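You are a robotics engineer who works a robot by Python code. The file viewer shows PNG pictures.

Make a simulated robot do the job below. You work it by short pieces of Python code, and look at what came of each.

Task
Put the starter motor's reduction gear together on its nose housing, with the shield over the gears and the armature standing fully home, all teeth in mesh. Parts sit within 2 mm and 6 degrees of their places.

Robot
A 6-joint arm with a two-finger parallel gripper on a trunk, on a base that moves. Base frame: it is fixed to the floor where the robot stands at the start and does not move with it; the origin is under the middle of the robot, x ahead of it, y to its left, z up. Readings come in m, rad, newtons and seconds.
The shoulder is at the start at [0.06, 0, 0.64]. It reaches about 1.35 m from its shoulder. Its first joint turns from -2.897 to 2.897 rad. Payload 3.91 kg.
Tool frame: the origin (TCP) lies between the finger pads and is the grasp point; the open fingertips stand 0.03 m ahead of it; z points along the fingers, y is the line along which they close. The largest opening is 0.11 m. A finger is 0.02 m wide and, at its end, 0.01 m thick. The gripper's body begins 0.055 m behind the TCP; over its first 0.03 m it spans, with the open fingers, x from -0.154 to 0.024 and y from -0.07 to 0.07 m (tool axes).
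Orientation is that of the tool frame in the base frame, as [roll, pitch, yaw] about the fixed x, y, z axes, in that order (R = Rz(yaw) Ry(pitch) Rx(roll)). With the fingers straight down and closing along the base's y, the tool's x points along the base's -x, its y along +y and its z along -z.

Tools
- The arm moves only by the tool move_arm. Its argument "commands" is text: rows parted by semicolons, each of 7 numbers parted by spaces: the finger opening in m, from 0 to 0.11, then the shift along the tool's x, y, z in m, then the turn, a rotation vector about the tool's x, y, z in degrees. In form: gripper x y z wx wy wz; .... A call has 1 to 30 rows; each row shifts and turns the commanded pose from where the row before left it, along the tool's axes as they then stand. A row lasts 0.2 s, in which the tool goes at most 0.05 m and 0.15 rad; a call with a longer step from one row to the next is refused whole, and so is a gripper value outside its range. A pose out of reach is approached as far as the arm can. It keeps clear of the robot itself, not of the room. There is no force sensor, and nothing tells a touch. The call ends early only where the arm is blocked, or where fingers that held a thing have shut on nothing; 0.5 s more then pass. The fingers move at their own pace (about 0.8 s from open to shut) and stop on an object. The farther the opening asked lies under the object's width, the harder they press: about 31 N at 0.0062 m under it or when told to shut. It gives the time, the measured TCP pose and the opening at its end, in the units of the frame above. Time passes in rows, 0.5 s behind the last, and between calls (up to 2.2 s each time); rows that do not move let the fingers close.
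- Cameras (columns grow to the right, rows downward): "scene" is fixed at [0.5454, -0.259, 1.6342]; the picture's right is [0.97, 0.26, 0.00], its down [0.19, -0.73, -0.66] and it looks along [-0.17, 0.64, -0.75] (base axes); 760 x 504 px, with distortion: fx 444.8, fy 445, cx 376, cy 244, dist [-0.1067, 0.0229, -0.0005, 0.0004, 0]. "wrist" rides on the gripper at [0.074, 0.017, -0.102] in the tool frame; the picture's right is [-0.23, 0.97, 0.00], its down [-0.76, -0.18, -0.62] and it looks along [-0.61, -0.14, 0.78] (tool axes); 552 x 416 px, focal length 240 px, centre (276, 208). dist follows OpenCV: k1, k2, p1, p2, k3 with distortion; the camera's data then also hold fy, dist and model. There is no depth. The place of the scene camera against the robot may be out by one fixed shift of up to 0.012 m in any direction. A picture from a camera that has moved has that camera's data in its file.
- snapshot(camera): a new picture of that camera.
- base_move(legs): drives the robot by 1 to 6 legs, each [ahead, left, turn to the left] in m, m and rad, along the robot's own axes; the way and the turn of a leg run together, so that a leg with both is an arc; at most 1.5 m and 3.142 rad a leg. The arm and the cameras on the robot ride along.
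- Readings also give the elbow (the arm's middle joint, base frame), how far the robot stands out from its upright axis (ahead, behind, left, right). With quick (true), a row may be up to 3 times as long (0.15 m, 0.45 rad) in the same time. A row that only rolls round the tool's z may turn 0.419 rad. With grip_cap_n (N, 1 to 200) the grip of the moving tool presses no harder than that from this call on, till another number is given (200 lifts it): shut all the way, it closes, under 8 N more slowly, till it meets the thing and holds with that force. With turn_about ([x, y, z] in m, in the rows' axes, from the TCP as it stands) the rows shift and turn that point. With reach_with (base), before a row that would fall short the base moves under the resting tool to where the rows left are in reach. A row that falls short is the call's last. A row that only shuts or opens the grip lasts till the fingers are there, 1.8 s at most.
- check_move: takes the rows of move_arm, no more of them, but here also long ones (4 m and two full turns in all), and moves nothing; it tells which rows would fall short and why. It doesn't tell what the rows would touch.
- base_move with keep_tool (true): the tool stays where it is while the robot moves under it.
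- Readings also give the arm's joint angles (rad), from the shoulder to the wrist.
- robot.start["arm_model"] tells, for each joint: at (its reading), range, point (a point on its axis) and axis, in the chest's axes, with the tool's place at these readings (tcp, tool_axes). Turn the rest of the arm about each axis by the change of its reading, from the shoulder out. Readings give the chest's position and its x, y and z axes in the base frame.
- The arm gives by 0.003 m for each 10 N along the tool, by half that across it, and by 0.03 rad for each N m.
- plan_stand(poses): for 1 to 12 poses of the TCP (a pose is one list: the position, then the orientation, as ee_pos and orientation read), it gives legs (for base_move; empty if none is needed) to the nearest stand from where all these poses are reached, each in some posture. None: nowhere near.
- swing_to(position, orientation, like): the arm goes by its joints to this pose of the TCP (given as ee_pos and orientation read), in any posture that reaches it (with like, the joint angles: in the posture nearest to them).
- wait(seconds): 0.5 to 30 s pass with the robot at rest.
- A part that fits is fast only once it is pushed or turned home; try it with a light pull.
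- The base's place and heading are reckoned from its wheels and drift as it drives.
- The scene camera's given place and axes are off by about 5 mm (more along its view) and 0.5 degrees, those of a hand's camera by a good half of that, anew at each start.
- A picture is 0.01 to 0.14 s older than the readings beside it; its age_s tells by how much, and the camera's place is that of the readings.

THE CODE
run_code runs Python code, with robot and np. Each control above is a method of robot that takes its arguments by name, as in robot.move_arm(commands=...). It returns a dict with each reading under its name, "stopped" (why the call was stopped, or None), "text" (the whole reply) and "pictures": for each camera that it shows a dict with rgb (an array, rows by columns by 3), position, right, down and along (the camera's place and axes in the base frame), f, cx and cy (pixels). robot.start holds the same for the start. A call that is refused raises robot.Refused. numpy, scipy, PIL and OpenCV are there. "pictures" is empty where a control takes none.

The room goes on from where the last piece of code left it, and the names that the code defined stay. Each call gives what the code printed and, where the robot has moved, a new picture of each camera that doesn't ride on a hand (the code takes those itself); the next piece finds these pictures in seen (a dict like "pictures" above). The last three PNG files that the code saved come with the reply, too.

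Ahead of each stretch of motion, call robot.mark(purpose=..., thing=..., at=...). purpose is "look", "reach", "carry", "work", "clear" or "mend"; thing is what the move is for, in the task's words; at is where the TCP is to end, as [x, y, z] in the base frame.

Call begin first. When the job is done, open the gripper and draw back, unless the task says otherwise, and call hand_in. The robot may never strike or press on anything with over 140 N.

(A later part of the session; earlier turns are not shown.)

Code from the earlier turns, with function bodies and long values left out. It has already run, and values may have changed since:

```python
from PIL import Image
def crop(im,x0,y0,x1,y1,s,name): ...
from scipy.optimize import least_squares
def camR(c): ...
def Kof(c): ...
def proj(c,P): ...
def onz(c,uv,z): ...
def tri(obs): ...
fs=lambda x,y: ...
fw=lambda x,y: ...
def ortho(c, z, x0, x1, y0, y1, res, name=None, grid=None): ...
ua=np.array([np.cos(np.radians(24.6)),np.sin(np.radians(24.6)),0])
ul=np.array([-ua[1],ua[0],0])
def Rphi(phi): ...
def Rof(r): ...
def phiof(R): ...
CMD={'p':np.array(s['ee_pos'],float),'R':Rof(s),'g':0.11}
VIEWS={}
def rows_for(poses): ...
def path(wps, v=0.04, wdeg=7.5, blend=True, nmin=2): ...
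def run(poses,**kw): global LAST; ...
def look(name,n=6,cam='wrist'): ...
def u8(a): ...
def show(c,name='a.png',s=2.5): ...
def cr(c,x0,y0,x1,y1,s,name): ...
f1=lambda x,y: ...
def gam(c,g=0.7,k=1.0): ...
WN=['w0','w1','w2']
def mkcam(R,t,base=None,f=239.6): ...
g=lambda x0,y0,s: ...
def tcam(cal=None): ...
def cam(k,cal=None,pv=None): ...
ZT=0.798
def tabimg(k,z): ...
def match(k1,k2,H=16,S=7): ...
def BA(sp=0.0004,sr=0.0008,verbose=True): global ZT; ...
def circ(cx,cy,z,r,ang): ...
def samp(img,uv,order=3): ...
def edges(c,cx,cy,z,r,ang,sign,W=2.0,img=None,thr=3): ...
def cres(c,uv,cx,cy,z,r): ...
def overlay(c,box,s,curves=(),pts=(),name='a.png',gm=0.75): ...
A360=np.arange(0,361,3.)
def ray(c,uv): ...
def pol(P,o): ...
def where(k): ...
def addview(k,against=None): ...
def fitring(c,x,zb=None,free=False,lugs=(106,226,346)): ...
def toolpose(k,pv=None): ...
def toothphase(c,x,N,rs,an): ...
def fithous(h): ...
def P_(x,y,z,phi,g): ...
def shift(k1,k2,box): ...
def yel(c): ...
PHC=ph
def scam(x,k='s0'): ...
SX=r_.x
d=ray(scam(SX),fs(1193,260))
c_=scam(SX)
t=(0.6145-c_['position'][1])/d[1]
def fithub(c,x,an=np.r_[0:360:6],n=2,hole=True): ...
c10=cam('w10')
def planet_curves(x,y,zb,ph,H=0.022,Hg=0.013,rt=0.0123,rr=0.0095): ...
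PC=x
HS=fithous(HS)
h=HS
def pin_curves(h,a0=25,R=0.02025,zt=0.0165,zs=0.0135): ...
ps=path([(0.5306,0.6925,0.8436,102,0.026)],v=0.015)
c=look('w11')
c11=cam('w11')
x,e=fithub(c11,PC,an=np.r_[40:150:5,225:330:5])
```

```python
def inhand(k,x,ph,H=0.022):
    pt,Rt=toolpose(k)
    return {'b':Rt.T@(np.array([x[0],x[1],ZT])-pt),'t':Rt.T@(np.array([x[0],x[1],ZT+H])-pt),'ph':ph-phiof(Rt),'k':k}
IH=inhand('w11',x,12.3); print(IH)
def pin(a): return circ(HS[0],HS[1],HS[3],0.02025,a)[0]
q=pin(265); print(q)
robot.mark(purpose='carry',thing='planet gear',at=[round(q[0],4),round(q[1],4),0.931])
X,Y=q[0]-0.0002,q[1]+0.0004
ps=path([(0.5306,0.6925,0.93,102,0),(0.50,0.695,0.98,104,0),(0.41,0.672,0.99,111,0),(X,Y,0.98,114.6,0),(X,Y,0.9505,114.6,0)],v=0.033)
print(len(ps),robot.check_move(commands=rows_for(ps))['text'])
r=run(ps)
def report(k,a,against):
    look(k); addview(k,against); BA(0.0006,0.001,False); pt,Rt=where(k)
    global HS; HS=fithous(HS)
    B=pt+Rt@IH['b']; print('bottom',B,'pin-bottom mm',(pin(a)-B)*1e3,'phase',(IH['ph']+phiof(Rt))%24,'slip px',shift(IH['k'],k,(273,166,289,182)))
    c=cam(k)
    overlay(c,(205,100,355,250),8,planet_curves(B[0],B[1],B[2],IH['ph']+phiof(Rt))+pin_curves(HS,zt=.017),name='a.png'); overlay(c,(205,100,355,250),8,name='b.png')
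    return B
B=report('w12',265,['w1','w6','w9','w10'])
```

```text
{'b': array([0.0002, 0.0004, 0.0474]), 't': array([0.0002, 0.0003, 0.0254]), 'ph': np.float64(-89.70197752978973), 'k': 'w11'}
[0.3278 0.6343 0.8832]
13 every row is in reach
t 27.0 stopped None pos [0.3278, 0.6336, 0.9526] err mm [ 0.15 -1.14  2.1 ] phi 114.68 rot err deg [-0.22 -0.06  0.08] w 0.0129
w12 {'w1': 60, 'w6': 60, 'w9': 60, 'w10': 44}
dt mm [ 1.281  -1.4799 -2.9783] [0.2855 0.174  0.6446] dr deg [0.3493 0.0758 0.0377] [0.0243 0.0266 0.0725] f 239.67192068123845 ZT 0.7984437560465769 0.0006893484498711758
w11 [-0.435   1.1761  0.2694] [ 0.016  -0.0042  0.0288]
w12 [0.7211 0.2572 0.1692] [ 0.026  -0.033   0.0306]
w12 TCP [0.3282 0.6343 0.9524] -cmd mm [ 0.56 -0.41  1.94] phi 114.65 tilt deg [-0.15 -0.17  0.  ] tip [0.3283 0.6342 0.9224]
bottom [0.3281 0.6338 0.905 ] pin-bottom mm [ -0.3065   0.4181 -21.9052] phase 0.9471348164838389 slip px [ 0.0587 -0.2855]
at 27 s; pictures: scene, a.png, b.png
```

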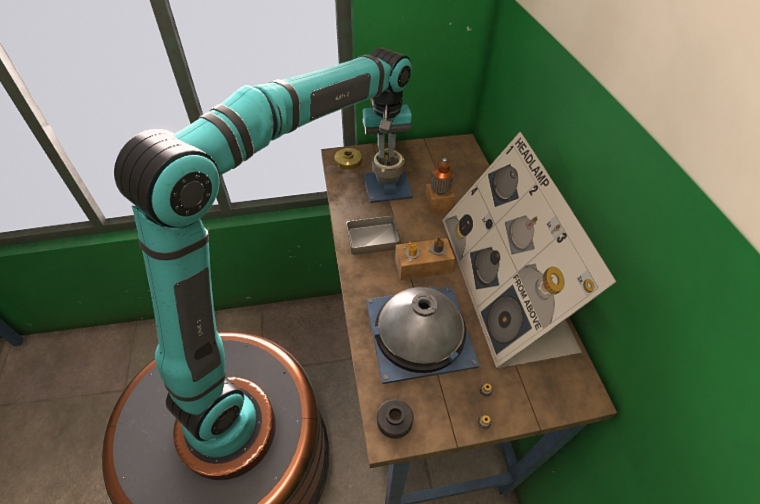

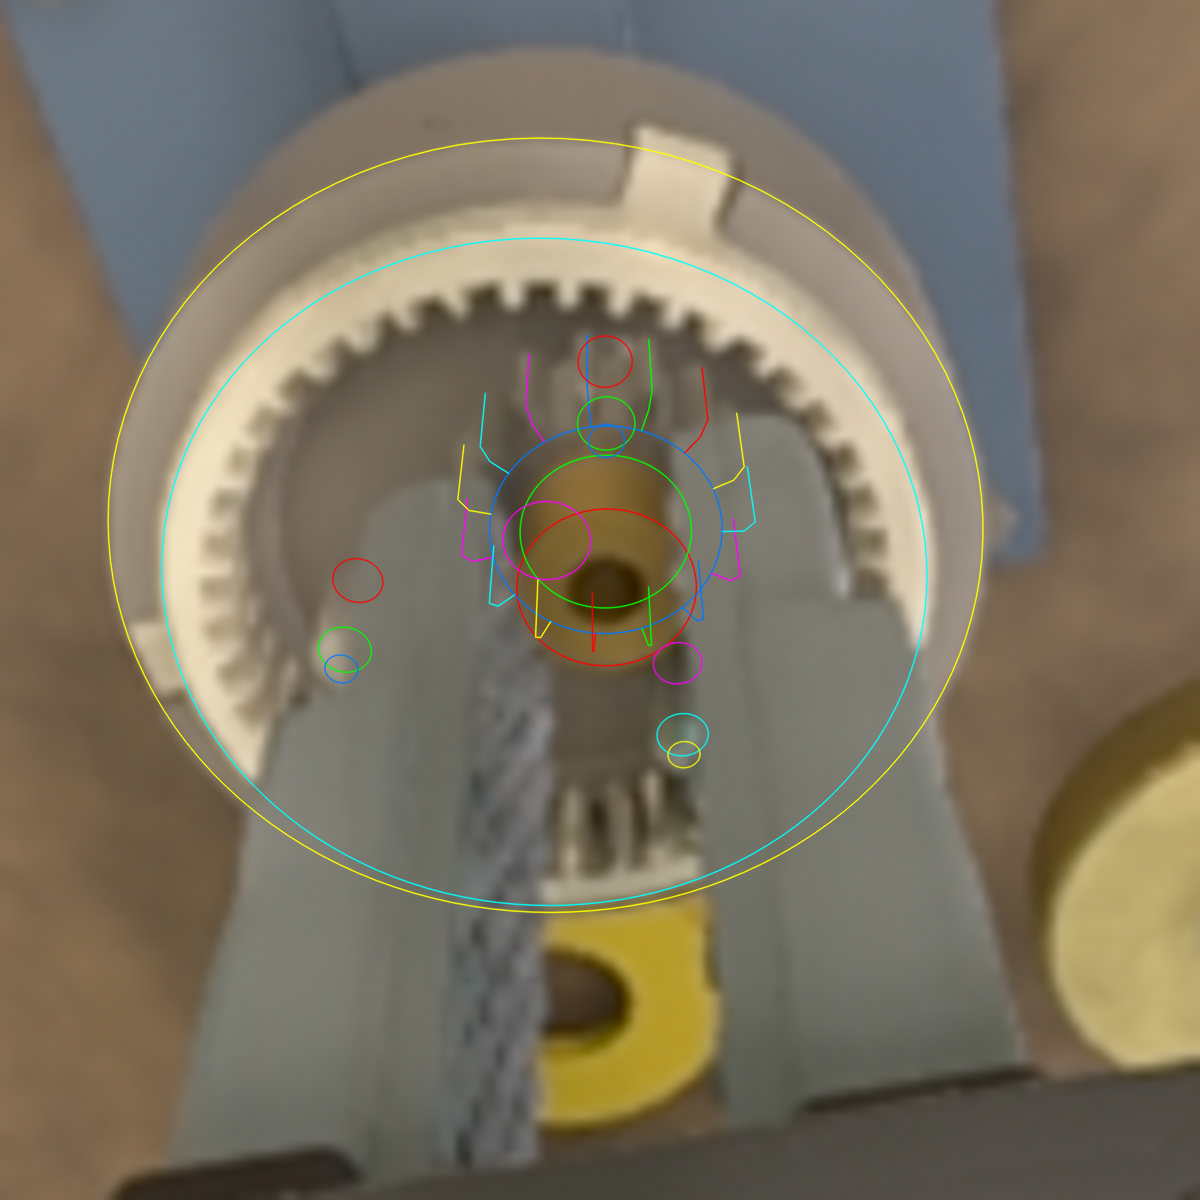

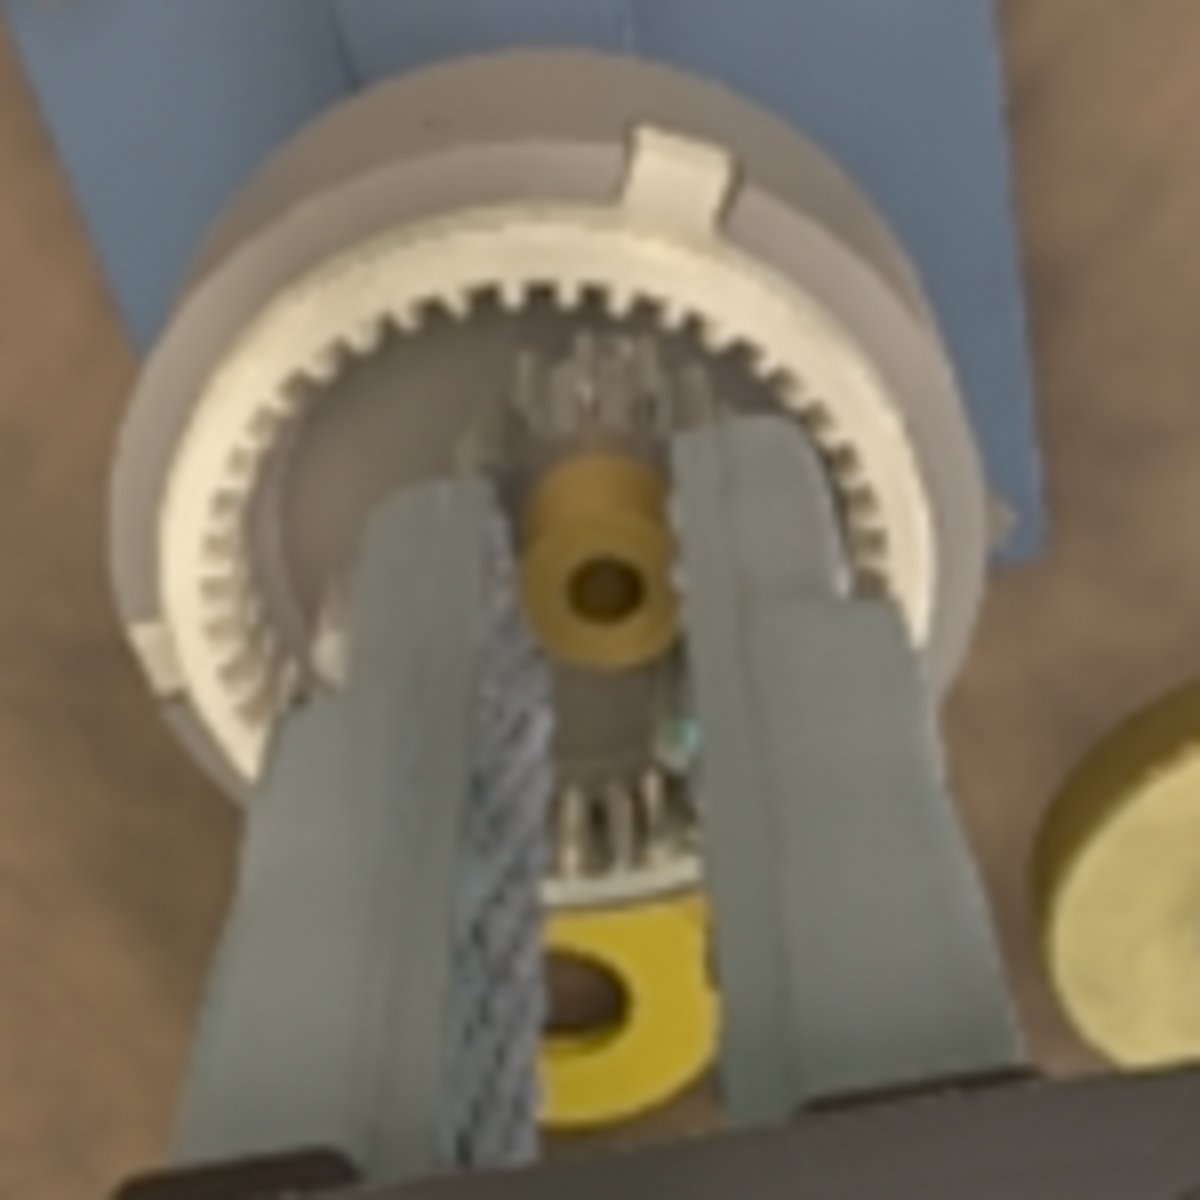

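```python
X,Y=CMD['p'][0]-0.0003,CMD['p'][1]+0.0004
r=run([P_(X,Y,z,114.6,0) for z in (0.948,0.945,0.942,0.939)])
B=report('w13',265,['w9','w12'])
```

```text
t 28.2 stopped None pos [0.3281, 0.6349, 0.9407] err mm [ 0.75 -0.24  1.7 ] phi 114.68 rot err deg [-0.37 -0.01  0.08] w 0.0129
w13 {'w9': 60, 'w12': 60}
dt mm [ 1.2578 -1.4955 -2.9225] [0.2828 0.1718 0.6403] dr deg [0.3551 0.0732 0.0285] [0.0239 0.0262 0.071 ] f 239.64443641159113 ZT 0.7983554058920298 0.0006829450180790913
w12 [0.7782 0.2137 0.158 ] [ 0.017  -0.0174  0.0318]
w13 [-0.1739  0.4227  0.3645] [ 0.0475 -0.0673  0.0113]
w13 TCP [0.3278 0.6351 0.9409] -cmd mm [ 0.42 -0.08  1.9 ] phi 114.65 tilt deg [-0.27 -0.1  -0.  ] tip [0.3278 0.6349 0.9109]
bottom [0.3276 0.6345 0.8935] pin-bottom mm [  0.2401  -0.2443 -10.4878] phase 0.9445057652376931 slip px [ 0.0221 -0.2864]
at 28 s; pictures: scene, a.png, b.png
```

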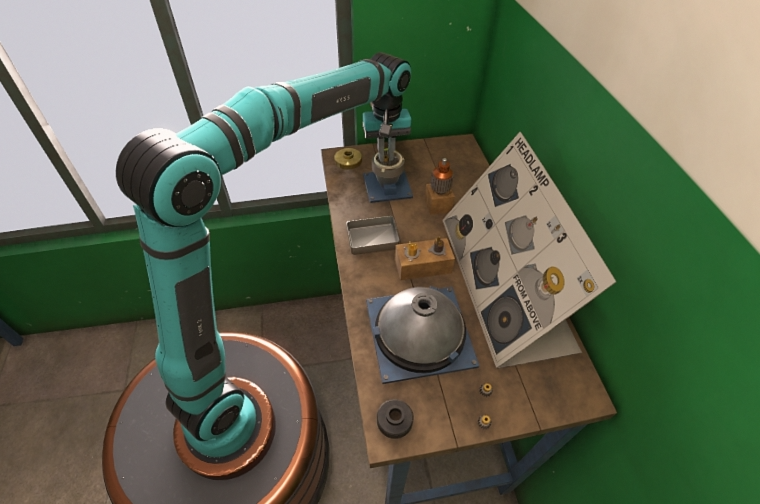

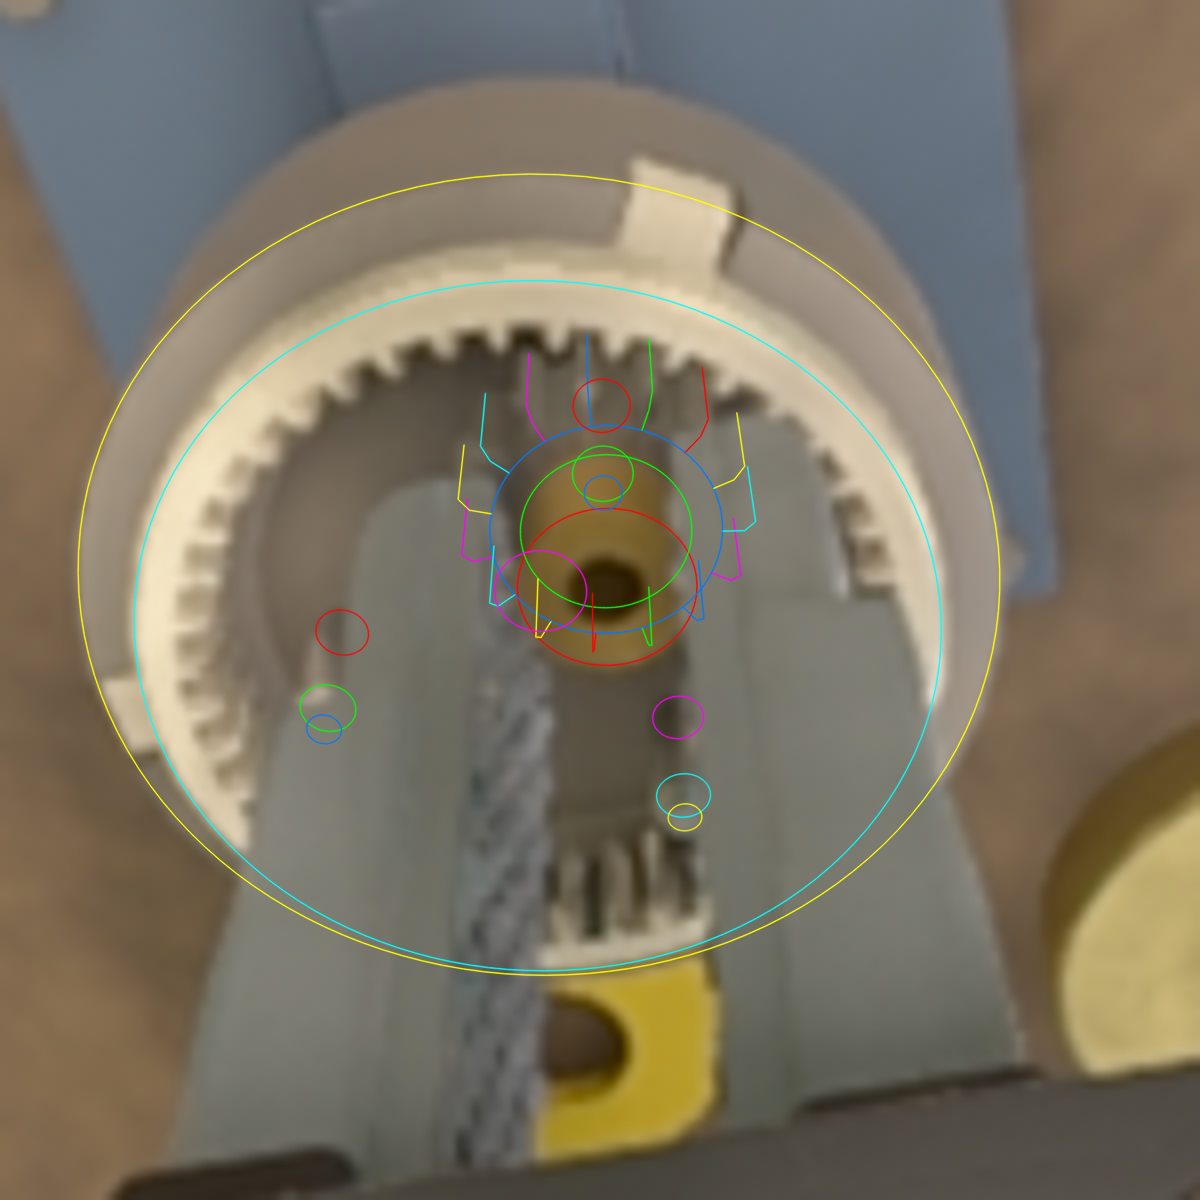

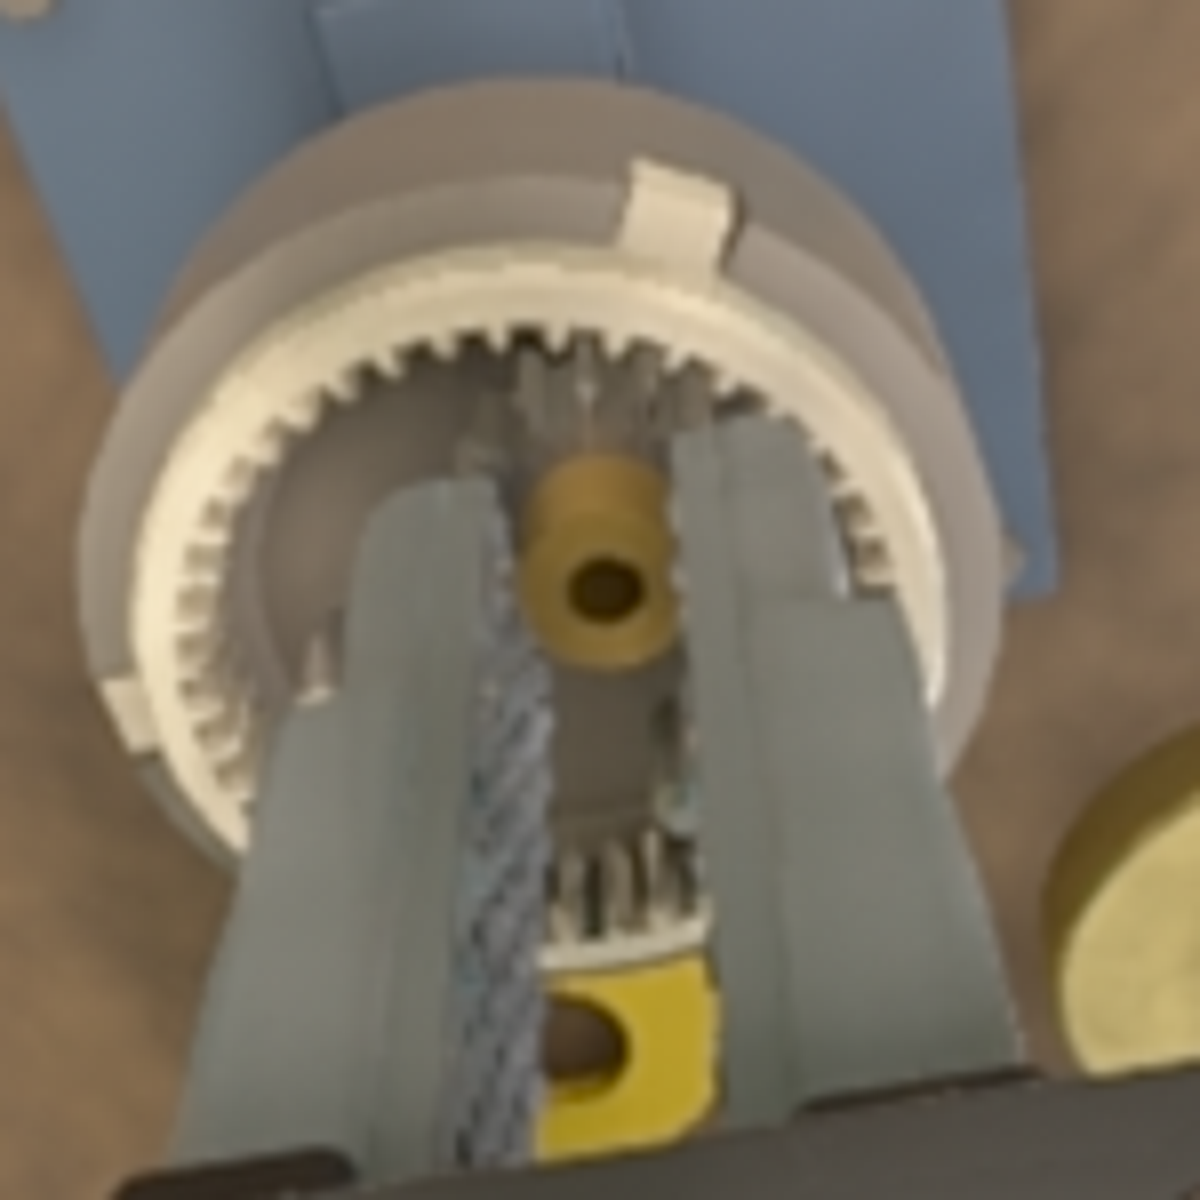

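```python
X,Y=CMD['p'][0]+0.0001,CMD['p'][1]-0.0001
r=run([P_(X,Y,z,114.6,0) for z in (0.9355,0.932,0.929,0.9272)])
B=report('w14',265,['w12','w13'])
# near end of the bench, from the corrected scene camera
c_=scam(SX)
PA=onz(c_,(350+688/5-.5,270+584/5-.5),ZT+.022); PB=onz(c_,(350+680/5-.5,270+746/5-.5),ZT+.022)
for n,P in (('A',PA),('B',PB)): print(n,P,P@ua,P@ul)
cs=onz(c_,[(350+x/5-.5,270+y/5-.5) for x,y in [(100,153),(498,97),(620,461),(179,536)]],0.808); HL=cs.mean(0); print('lamp centre',HL,HL@ua,HL@ul)
d=ray(c_,(350+372/5-.5,270+170/5-.5)); t=(HL[1]-c_['position'][1])/d[1]; print('lamp top',c_['position']+t*d)
for x_,y_ in [(732,487),(1158,412)]:
    P=onz(c_,(350+x_/5-.5,270+y_/5-.5),ZT); print('board',P,P@ua,P@ul)
```

```text
t 29.1 stopped None pos [0.3273, 0.6331, 0.9318] err mm [-0.15 -1.94  4.6 ] phi 114.68 rot err deg [-0.22 -0.06  0.08] w 0.0129
w14 {'w12': 60, 'w13': 60}
dt mm [ 1.2766 -1.4902 -2.9289] [0.2815 0.1703 0.6391] dr deg [0.3579 0.0695 0.031 ] [0.0236 0.026  0.0699] f 239.63492856810205 ZT 0.7983755395116005 0.0006826288759629894
w13 [-0.2449  0.3985  0.4389] [ 0.0338 -0.0688  0.011 ]
w14 [ 0.58    0.2818 -0.7042] [ 0.062  -0.0257  0.0136]
w14 TCP [0.328  0.6346 0.9308] -cmd mm [ 0.56 -0.43  3.59] phi 114.63 tilt deg [-0.16 -0.09  0.  ] tip [0.3281 0.6345 0.9008]
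bottom [0.3278 0.6341 0.8834] pin-bottom mm [-0.0617  0.0879 -0.3205] phase 0.930249231114658 slip px [-0.1047  0.0611]
A [0.6645 0.1221 0.8204] 0.6550137194122564 -0.16555798797422175
B [0.6691 0.0578 0.8204] 0.6324852475310109 -0.22597475757136665
lamp centre [0.5111 0.219  0.808 ] 0.5558553995968848 -0.013669630185910967
lamp top [0.5127 0.219  0.9099]
board [0.6803 0.1789 0.7984] 0.6930240044873982 -0.12048369999904736
board [0.8544 0.2572 0.7984] 0.8839261028675642 -0.1218516101156872
at 29 s; pictures: scene, a.png, b.png
```

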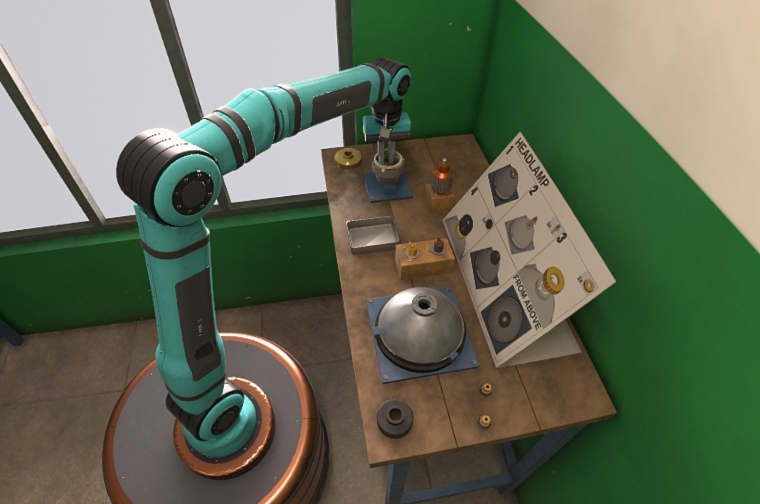

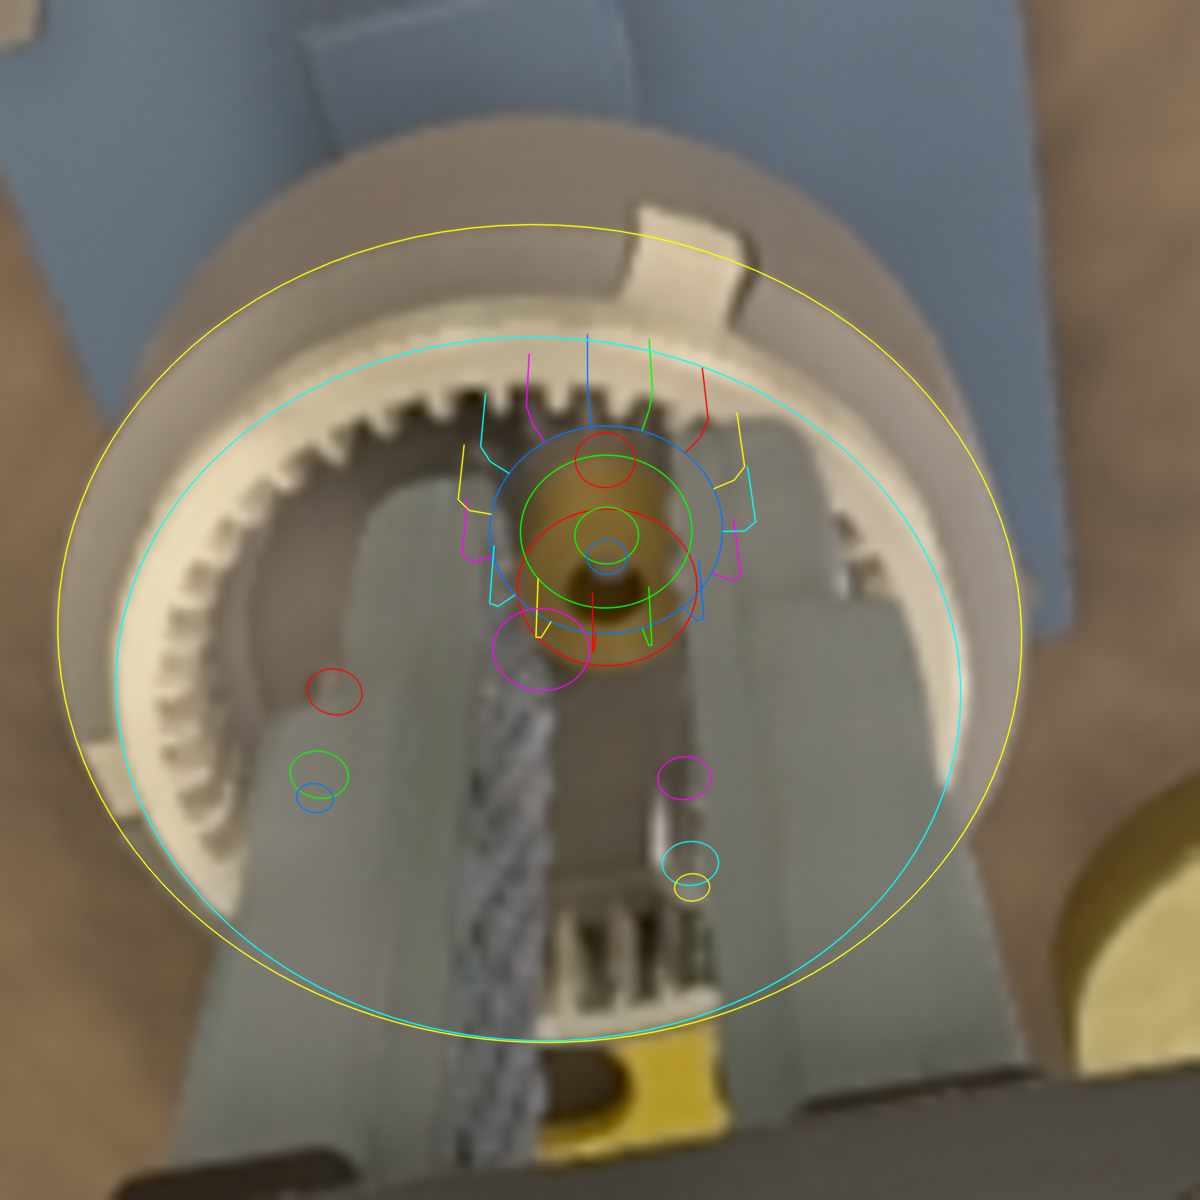

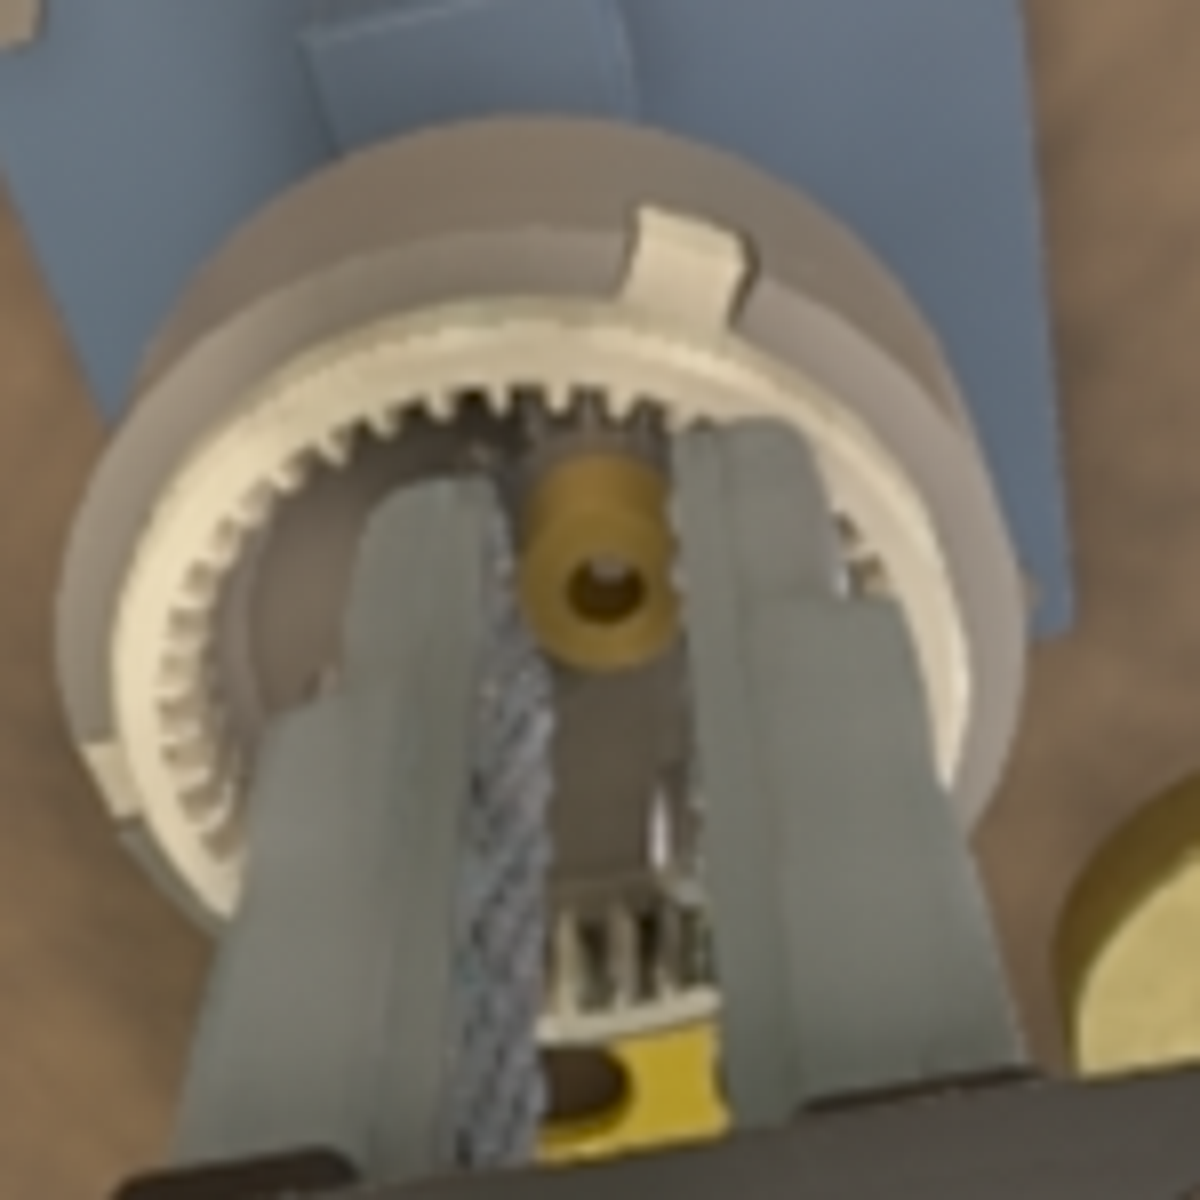

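```python
X,Y=CMD['p'][:2]
robot.mark(purpose='clear',thing='planet gear',at=[round(X,4),round(Y,4),0.965])
r=run([P_(X,Y,0.9285,114.6,0),P_(X,Y,0.9285,114.6,0.024),P_(X,Y,0.94,114.6,0.024),P_(X,Y,0.965,114.6,0.034)])
look('w15')
robot.mark(purpose='reach',thing='planet gear',at=[round(PA[0],4),round(PA[1],4),0.845])
ps=path([(0.345,0.61,0.99,114.6,0.036),(0.62,0.19,0.985,110,0.036),(PA[0],PA[1],0.945,110,0.036),(PA[0],PA[1],0.875,110,0.036)],v=0.047)
print(len(ps),robot.check_move(commands=rows_for(ps))['text'])
r=run(ps)
c=look('w16'); where('w16'); look('s16',cam='scene'); show(gam(c),'a.png'); cr(gam(VIEWS['w15']),200,90,355,245,7,'c.png')
```

```text
t 30.8 stopped None pos [0.328, 0.6346, 0.9663] err mm [ 0.55 -0.44  1.3 ] phi 114.68 rot err deg [-0.27  0.04  0.08] w 0.034
17 every row is in reach
t 35.2 stopped None pos [0.665, 0.1224, 0.8766] err mm [0.52 0.26 1.6 ] phi 110.33 rot err deg [ 0.07 -0.01  0.33] w 0.034
w16 TCP [0.665  0.1223 0.8768] -cmd mm [0.56 0.18 1.76] phi 110.28 tilt deg [ 0.02 -0.05 -0.  ] tip [0.6651 0.1223 0.8468]
at 35 s; pictures: scene, a.png, c.png
```

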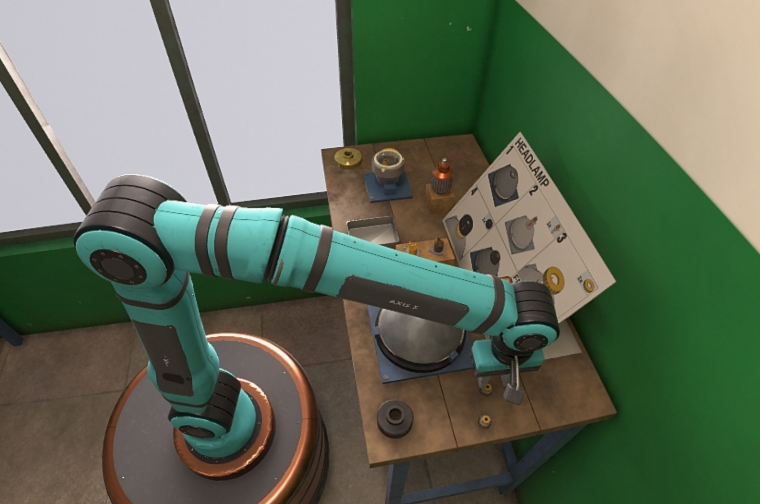

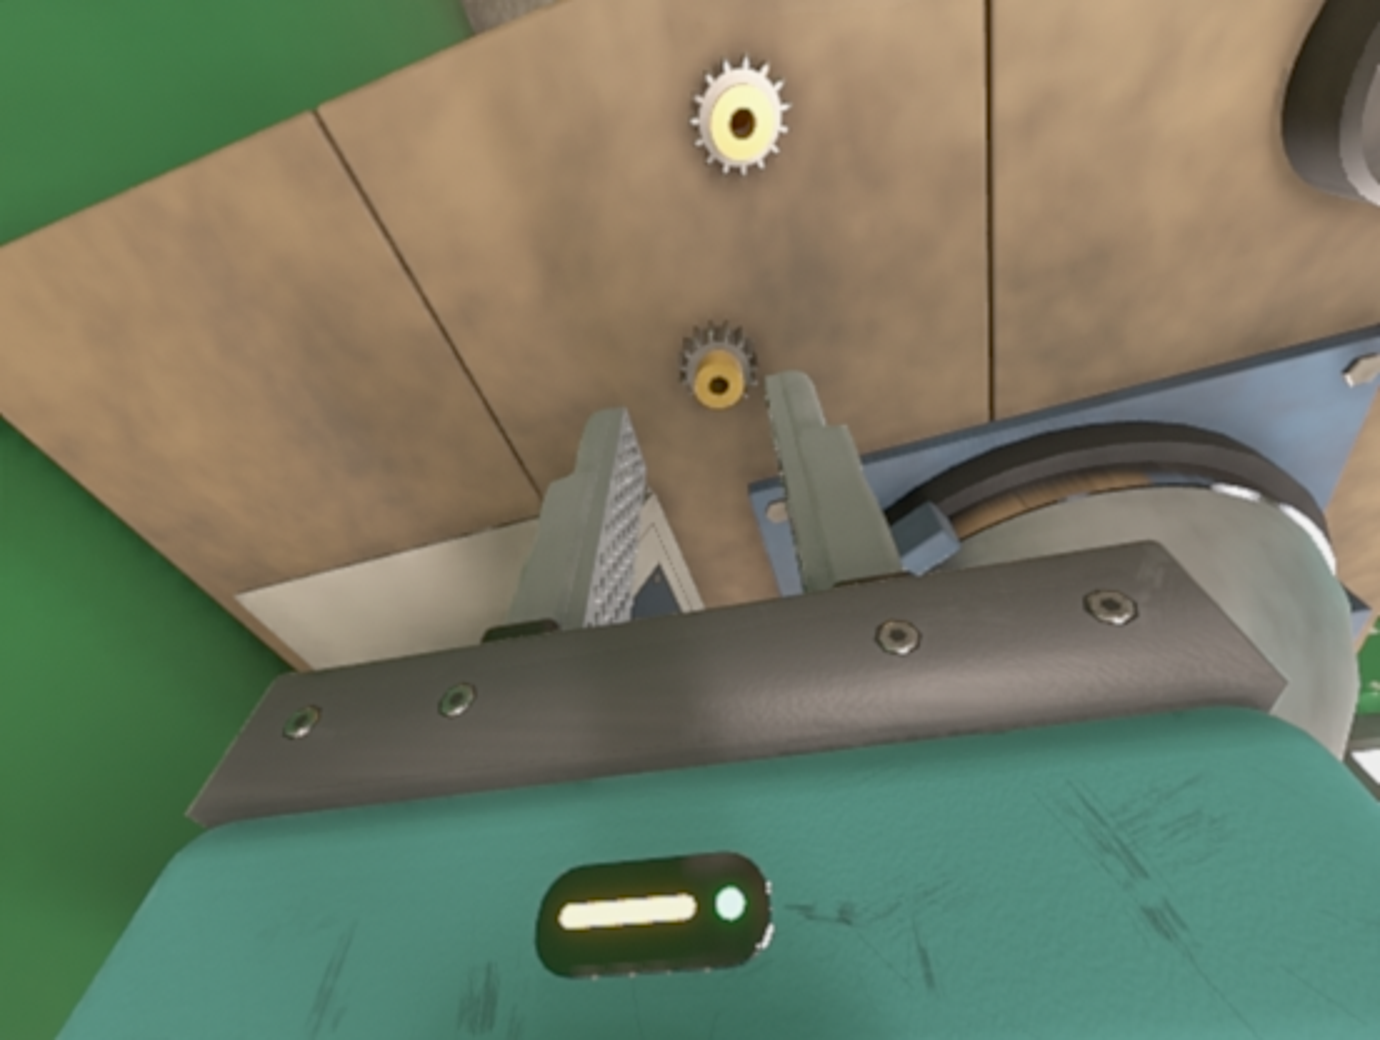

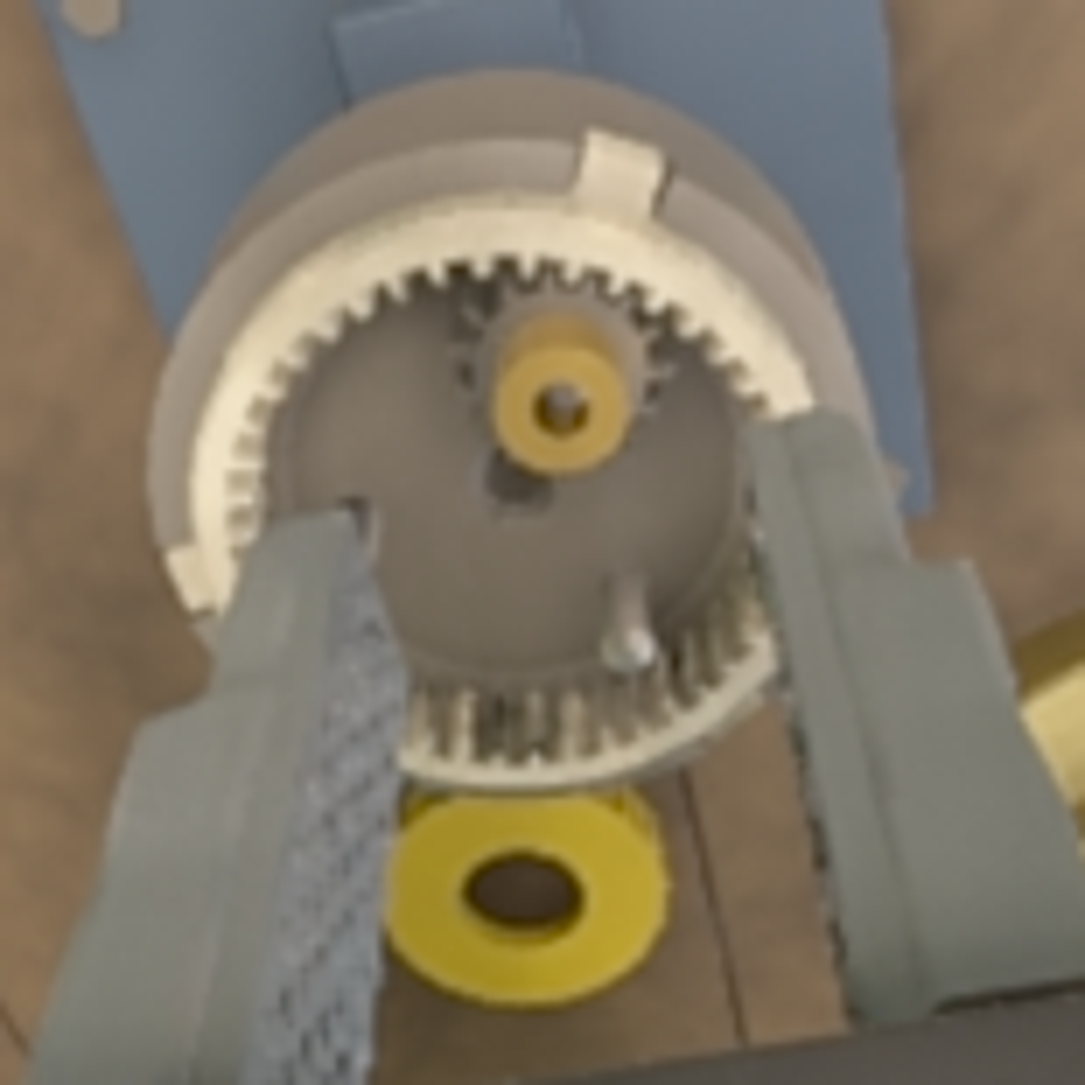

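```python
addview('w15',['w9','w12']); WN.append('w16')
c16=cam('w16')
xa,e=fithub(c16,np.r_[onz(c16,(718/2.5-.5,385/2.5-.5),ZT+.022),.007,.003]); print(xa*1e3,e)
xb,e=fithub(c16,np.r_[onz(c16,(742/2.5-.5,123/2.5-.5),ZT+.022),.007,.003]); print(xb*1e3,e)
pa=toothphase(c16,[xa[0],xa[1],ZT+.013],15,[.0102,.0106,.011],np.arange(170,385,.5)); print(pa)
for N in (14,15,16): print(N,toothphase(c16,[xb[0],xb[1],ZT+.013],N,[.0105,.011,.0115],np.arange(0,360,.5)))
pb=toothphase(c16,[xb[0],xb[1],ZT+.013],15,[.0105,.011,.0115],np.arange(0,360,.5))
overlay(c16,(250,115,325,190),14,planet_curves(xa[0],xa[1],ZT,pa[0]),name='a.png');
overlay(c16,(260,10,335,85),14,planet_curves(xb[0],xb[1],ZT,pb[0]),name='b.png',gm=1.2);
```

```text
w15 {'w9': 60, 'w12': 60}
[659.3566 123.2903 820.3755   7.1311   2.8891] 0.16600483511611447
[663.9669  59.2393 820.3755   7.0455   2.9355] 0.054525108072163
(np.float64(0.7918851353946916), np.float64(4.995798789394063))
14 (np.float64(20.967736321015828), np.float64(4.857540434191075))
15 (np.float64(8.804211067746092), np.float64(15.95459736863897))
16 (np.float64(20.93880277444856), np.float64(6.599156834509127))
at 35 s; pictures: a.png, b.png
```

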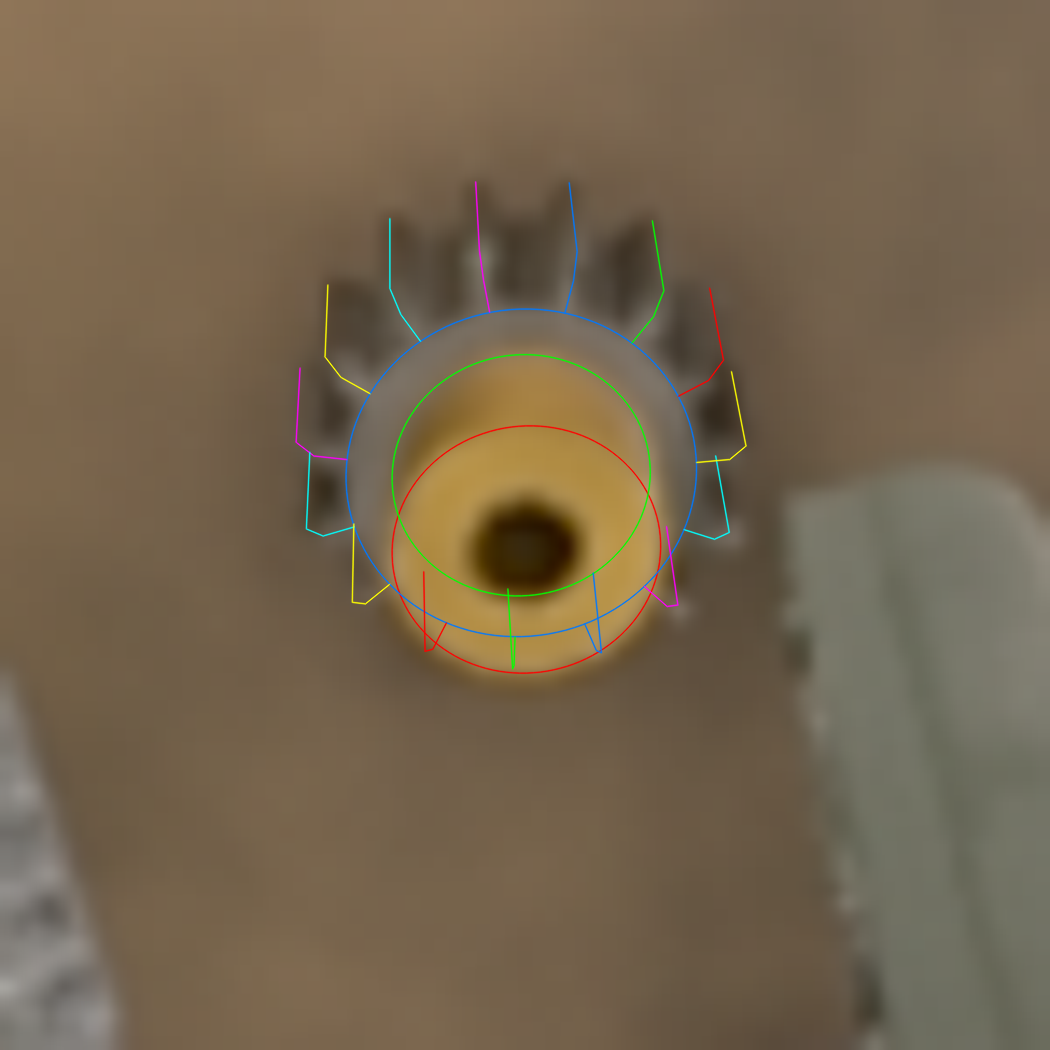

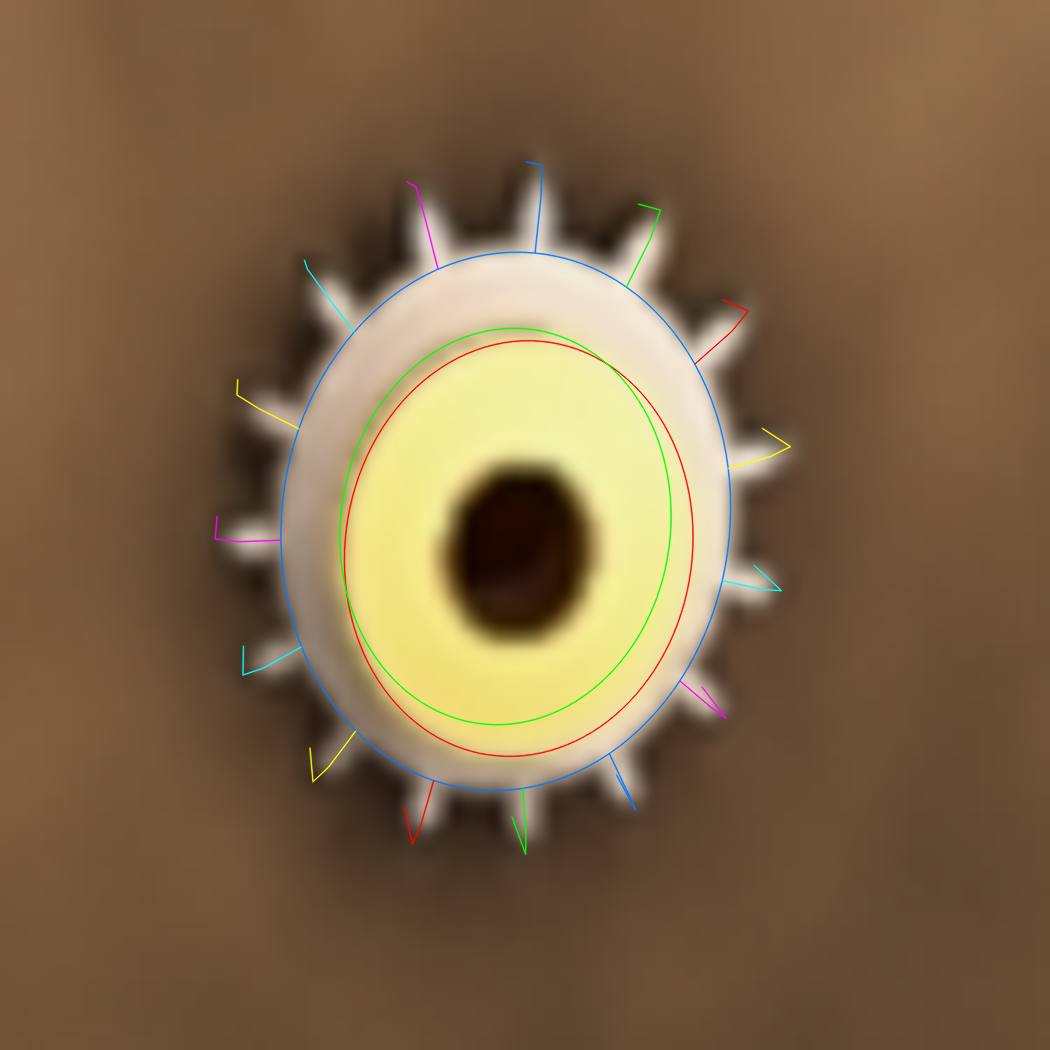

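```python
ps=[P_(0.6610,0.1229,0.868,110,0.034),P_(0.6591,0.1233,0.857,110,0.028),P_(0.6591,0.1233,0.848,110,0.028),P_(0.6591,0.1233,0.843,110,0.028),P_(0.6591,0.1233,0.843,110,0)]
r=run(ps,grip_cap_n=20)
def grabbed(k,against,x0,ph):
    look(k); addview(k,against); BA(0.0006,0.001,False); pt,Rt=where(k); c=cam(k); f=phiof(Rt)
    x0=np.array(x0); x0[2]=ZT+.022
    x,e=fithub(c,x0,an=f-102+np.r_[40:150:5,225:330:5]); print(x*1e3,e)
    print(toothphase(c,[x[0],x[1],ZT+.013],15,[.0102,.0106,.011],f-102+np.arange(215,335,.5)))
    o1=overlay(c,(250,130,310,195),13,planet_curves(x[0],x[1],ZT,ph),name=None,gm=.6); o2=overlay(c,(250,130,310,195),13,name=None,gm=.6)
    Image.fromarray(np.hstack([o1,o2])).save('a.png')
    return x
x=grabbed('w17',['w16'],xa,0.8)
```

```text
t 37.8 stopped None pos [0.6594, 0.1244, 0.8434] err mm [0.3 1.1 0.4] phi 110.33 rot err deg [-0.06 -0.18  0.33] w 0.0129
w17 {'w16': 60}
dt mm [ 1.2698 -1.483  -2.9246] [0.2798 0.1684 0.6379] dr deg [0.3582 0.0698 0.0361] [0.0233 0.0255 0.0691] f 239.61500190402418 ZT 0.7983599526185292 0.000679158877389889
w16 [ 0.2057  0.3887 -0.1661] [0.0061 0.0155 0.0102]
w17 [-0.2057 -0.3887  0.1999] [-0.0072 -0.0203 -0.0106]
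w17 TCP [0.6595 0.1246 0.844 ] -cmd mm [0.43 1.32 0.99] phi 110.30 tilt deg [ 0.01 -0.25  0.  ] tip [0.6597 0.1246 0.814 ]
[659.484  124.1367 820.36     7.1716   3.0058] 0.12253888004845902
(np.float64(23.510620764590083), np.float64(4.546222316694588))
at 38 s; pictures: scene, a.png
```

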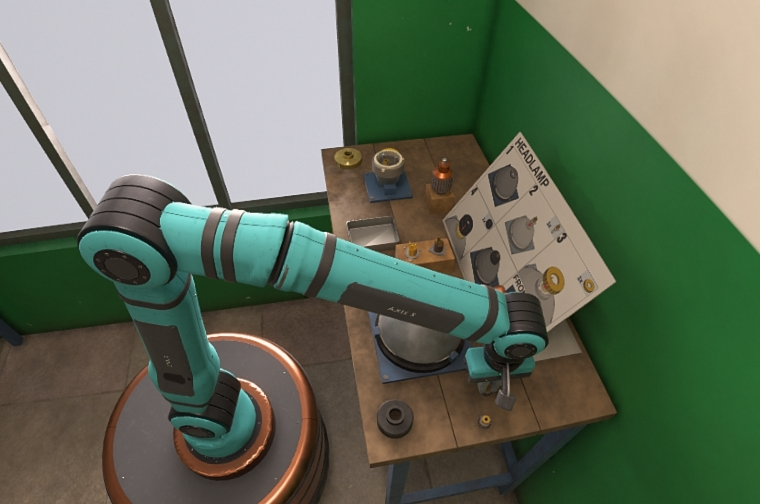

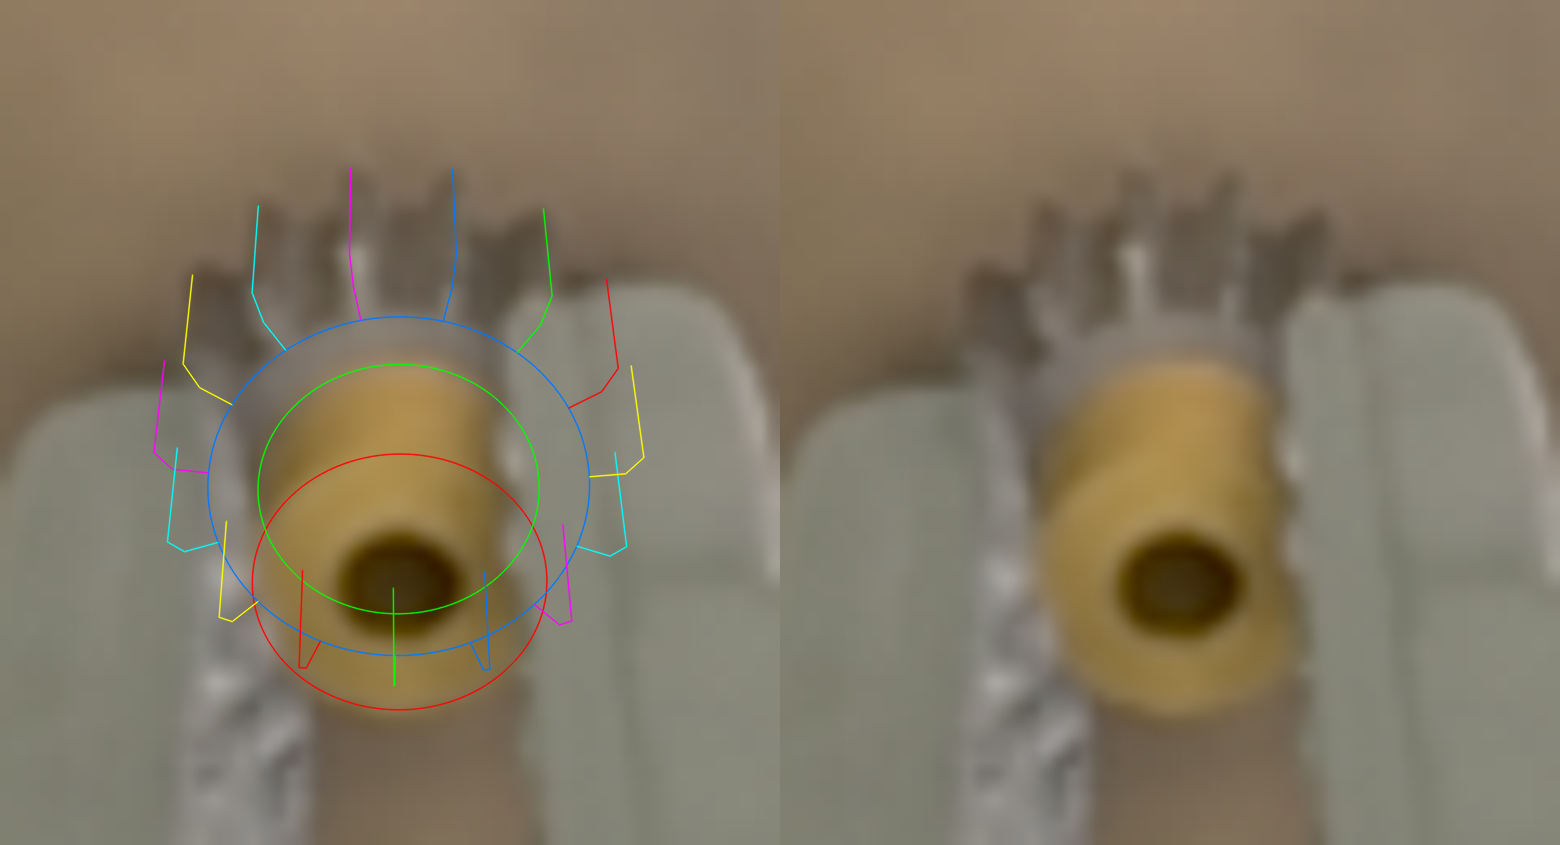

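```python
IH=inhand('w17',x,0.4); print(IH)
q=pin(145); print(q)
robot.mark(purpose='carry',thing='planet gear',at=[round(q[0],4),round(q[1],4),0.929])
off=Rphi(110.9)@IH['b']; X,Y=q[0]-off[0]-0.0005,q[1]-off[1]+0.0003
x0,y0=CMD['p'][:2]
ps=path([(x0,y0,0.94,110,0),(0.625,0.19,0.995,110,0),(0.34,0.615,0.995,110.8,0),(X,Y,0.98,110.8,0),(X,Y,0.9515,110.8,0)],v=0.044)
print(len(ps),robot.check_move(commands=rows_for(ps))['text']); print(np.array([p_[0] for p_ in ps[-5:]]))
r=run(ps)
B=report('w18',145,['w1','w9','w12','w15'])
```

```text
{'b': array([0.0004, 0.0004, 0.0456]), 't': array([0.0004, 0.0003, 0.0236]), 'ph': np.float64(-109.89883225147135), 'k': 'w17'}
[0.3129 0.666  0.883 ]
20 every row is in reach
[[0.3655 0.577  0.995 ]
 [0.3421 0.6133 0.9929]
 [0.3224 0.6483 0.9831]
 [0.3128 0.6665 0.9664]
 [0.3126 0.6668 0.9515]]
t 42.3 stopped None pos [0.3137, 0.6681, 0.9531] err mm [1.05 1.31 1.6 ] phi 110.67 rot err deg [-0.01  0.03 -0.13] w 0.0127
w18 {'w1': 60, 'w9': 60, 'w12': 60, 'w15': 60}
dt mm [ 1.274  -1.4654 -2.9604] [0.2776 0.1674 0.6386] dr deg [0.3571 0.0746 0.0446] [0.0229 0.0246 0.0692] f 239.62128928798293 ZT 0.7984069500014298 0.0006762449418397638
w17 [-0.2051 -0.3899  0.2017] [-0.0069 -0.0203 -0.0107]
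w18 [-0.2909 -1.0475  0.1401] [-0.0253 -0.0132  0.0089]
w18 TCP [0.3133 0.6677 0.9522] -cmd mm [0.66 0.9  0.69] phi 110.65 tilt deg [ 0.05 -0.06 -0.  ] tip [0.3133 0.6677 0.9222]
bottom [0.3131 0.6672 0.9066] pin-bottom mm [ -0.1585  -1.1959 -23.5474] phase 0.7515046896100159 slip px [-0.3746 -0.2872]
at 42 s; pictures: scene, a.png, b.png
```

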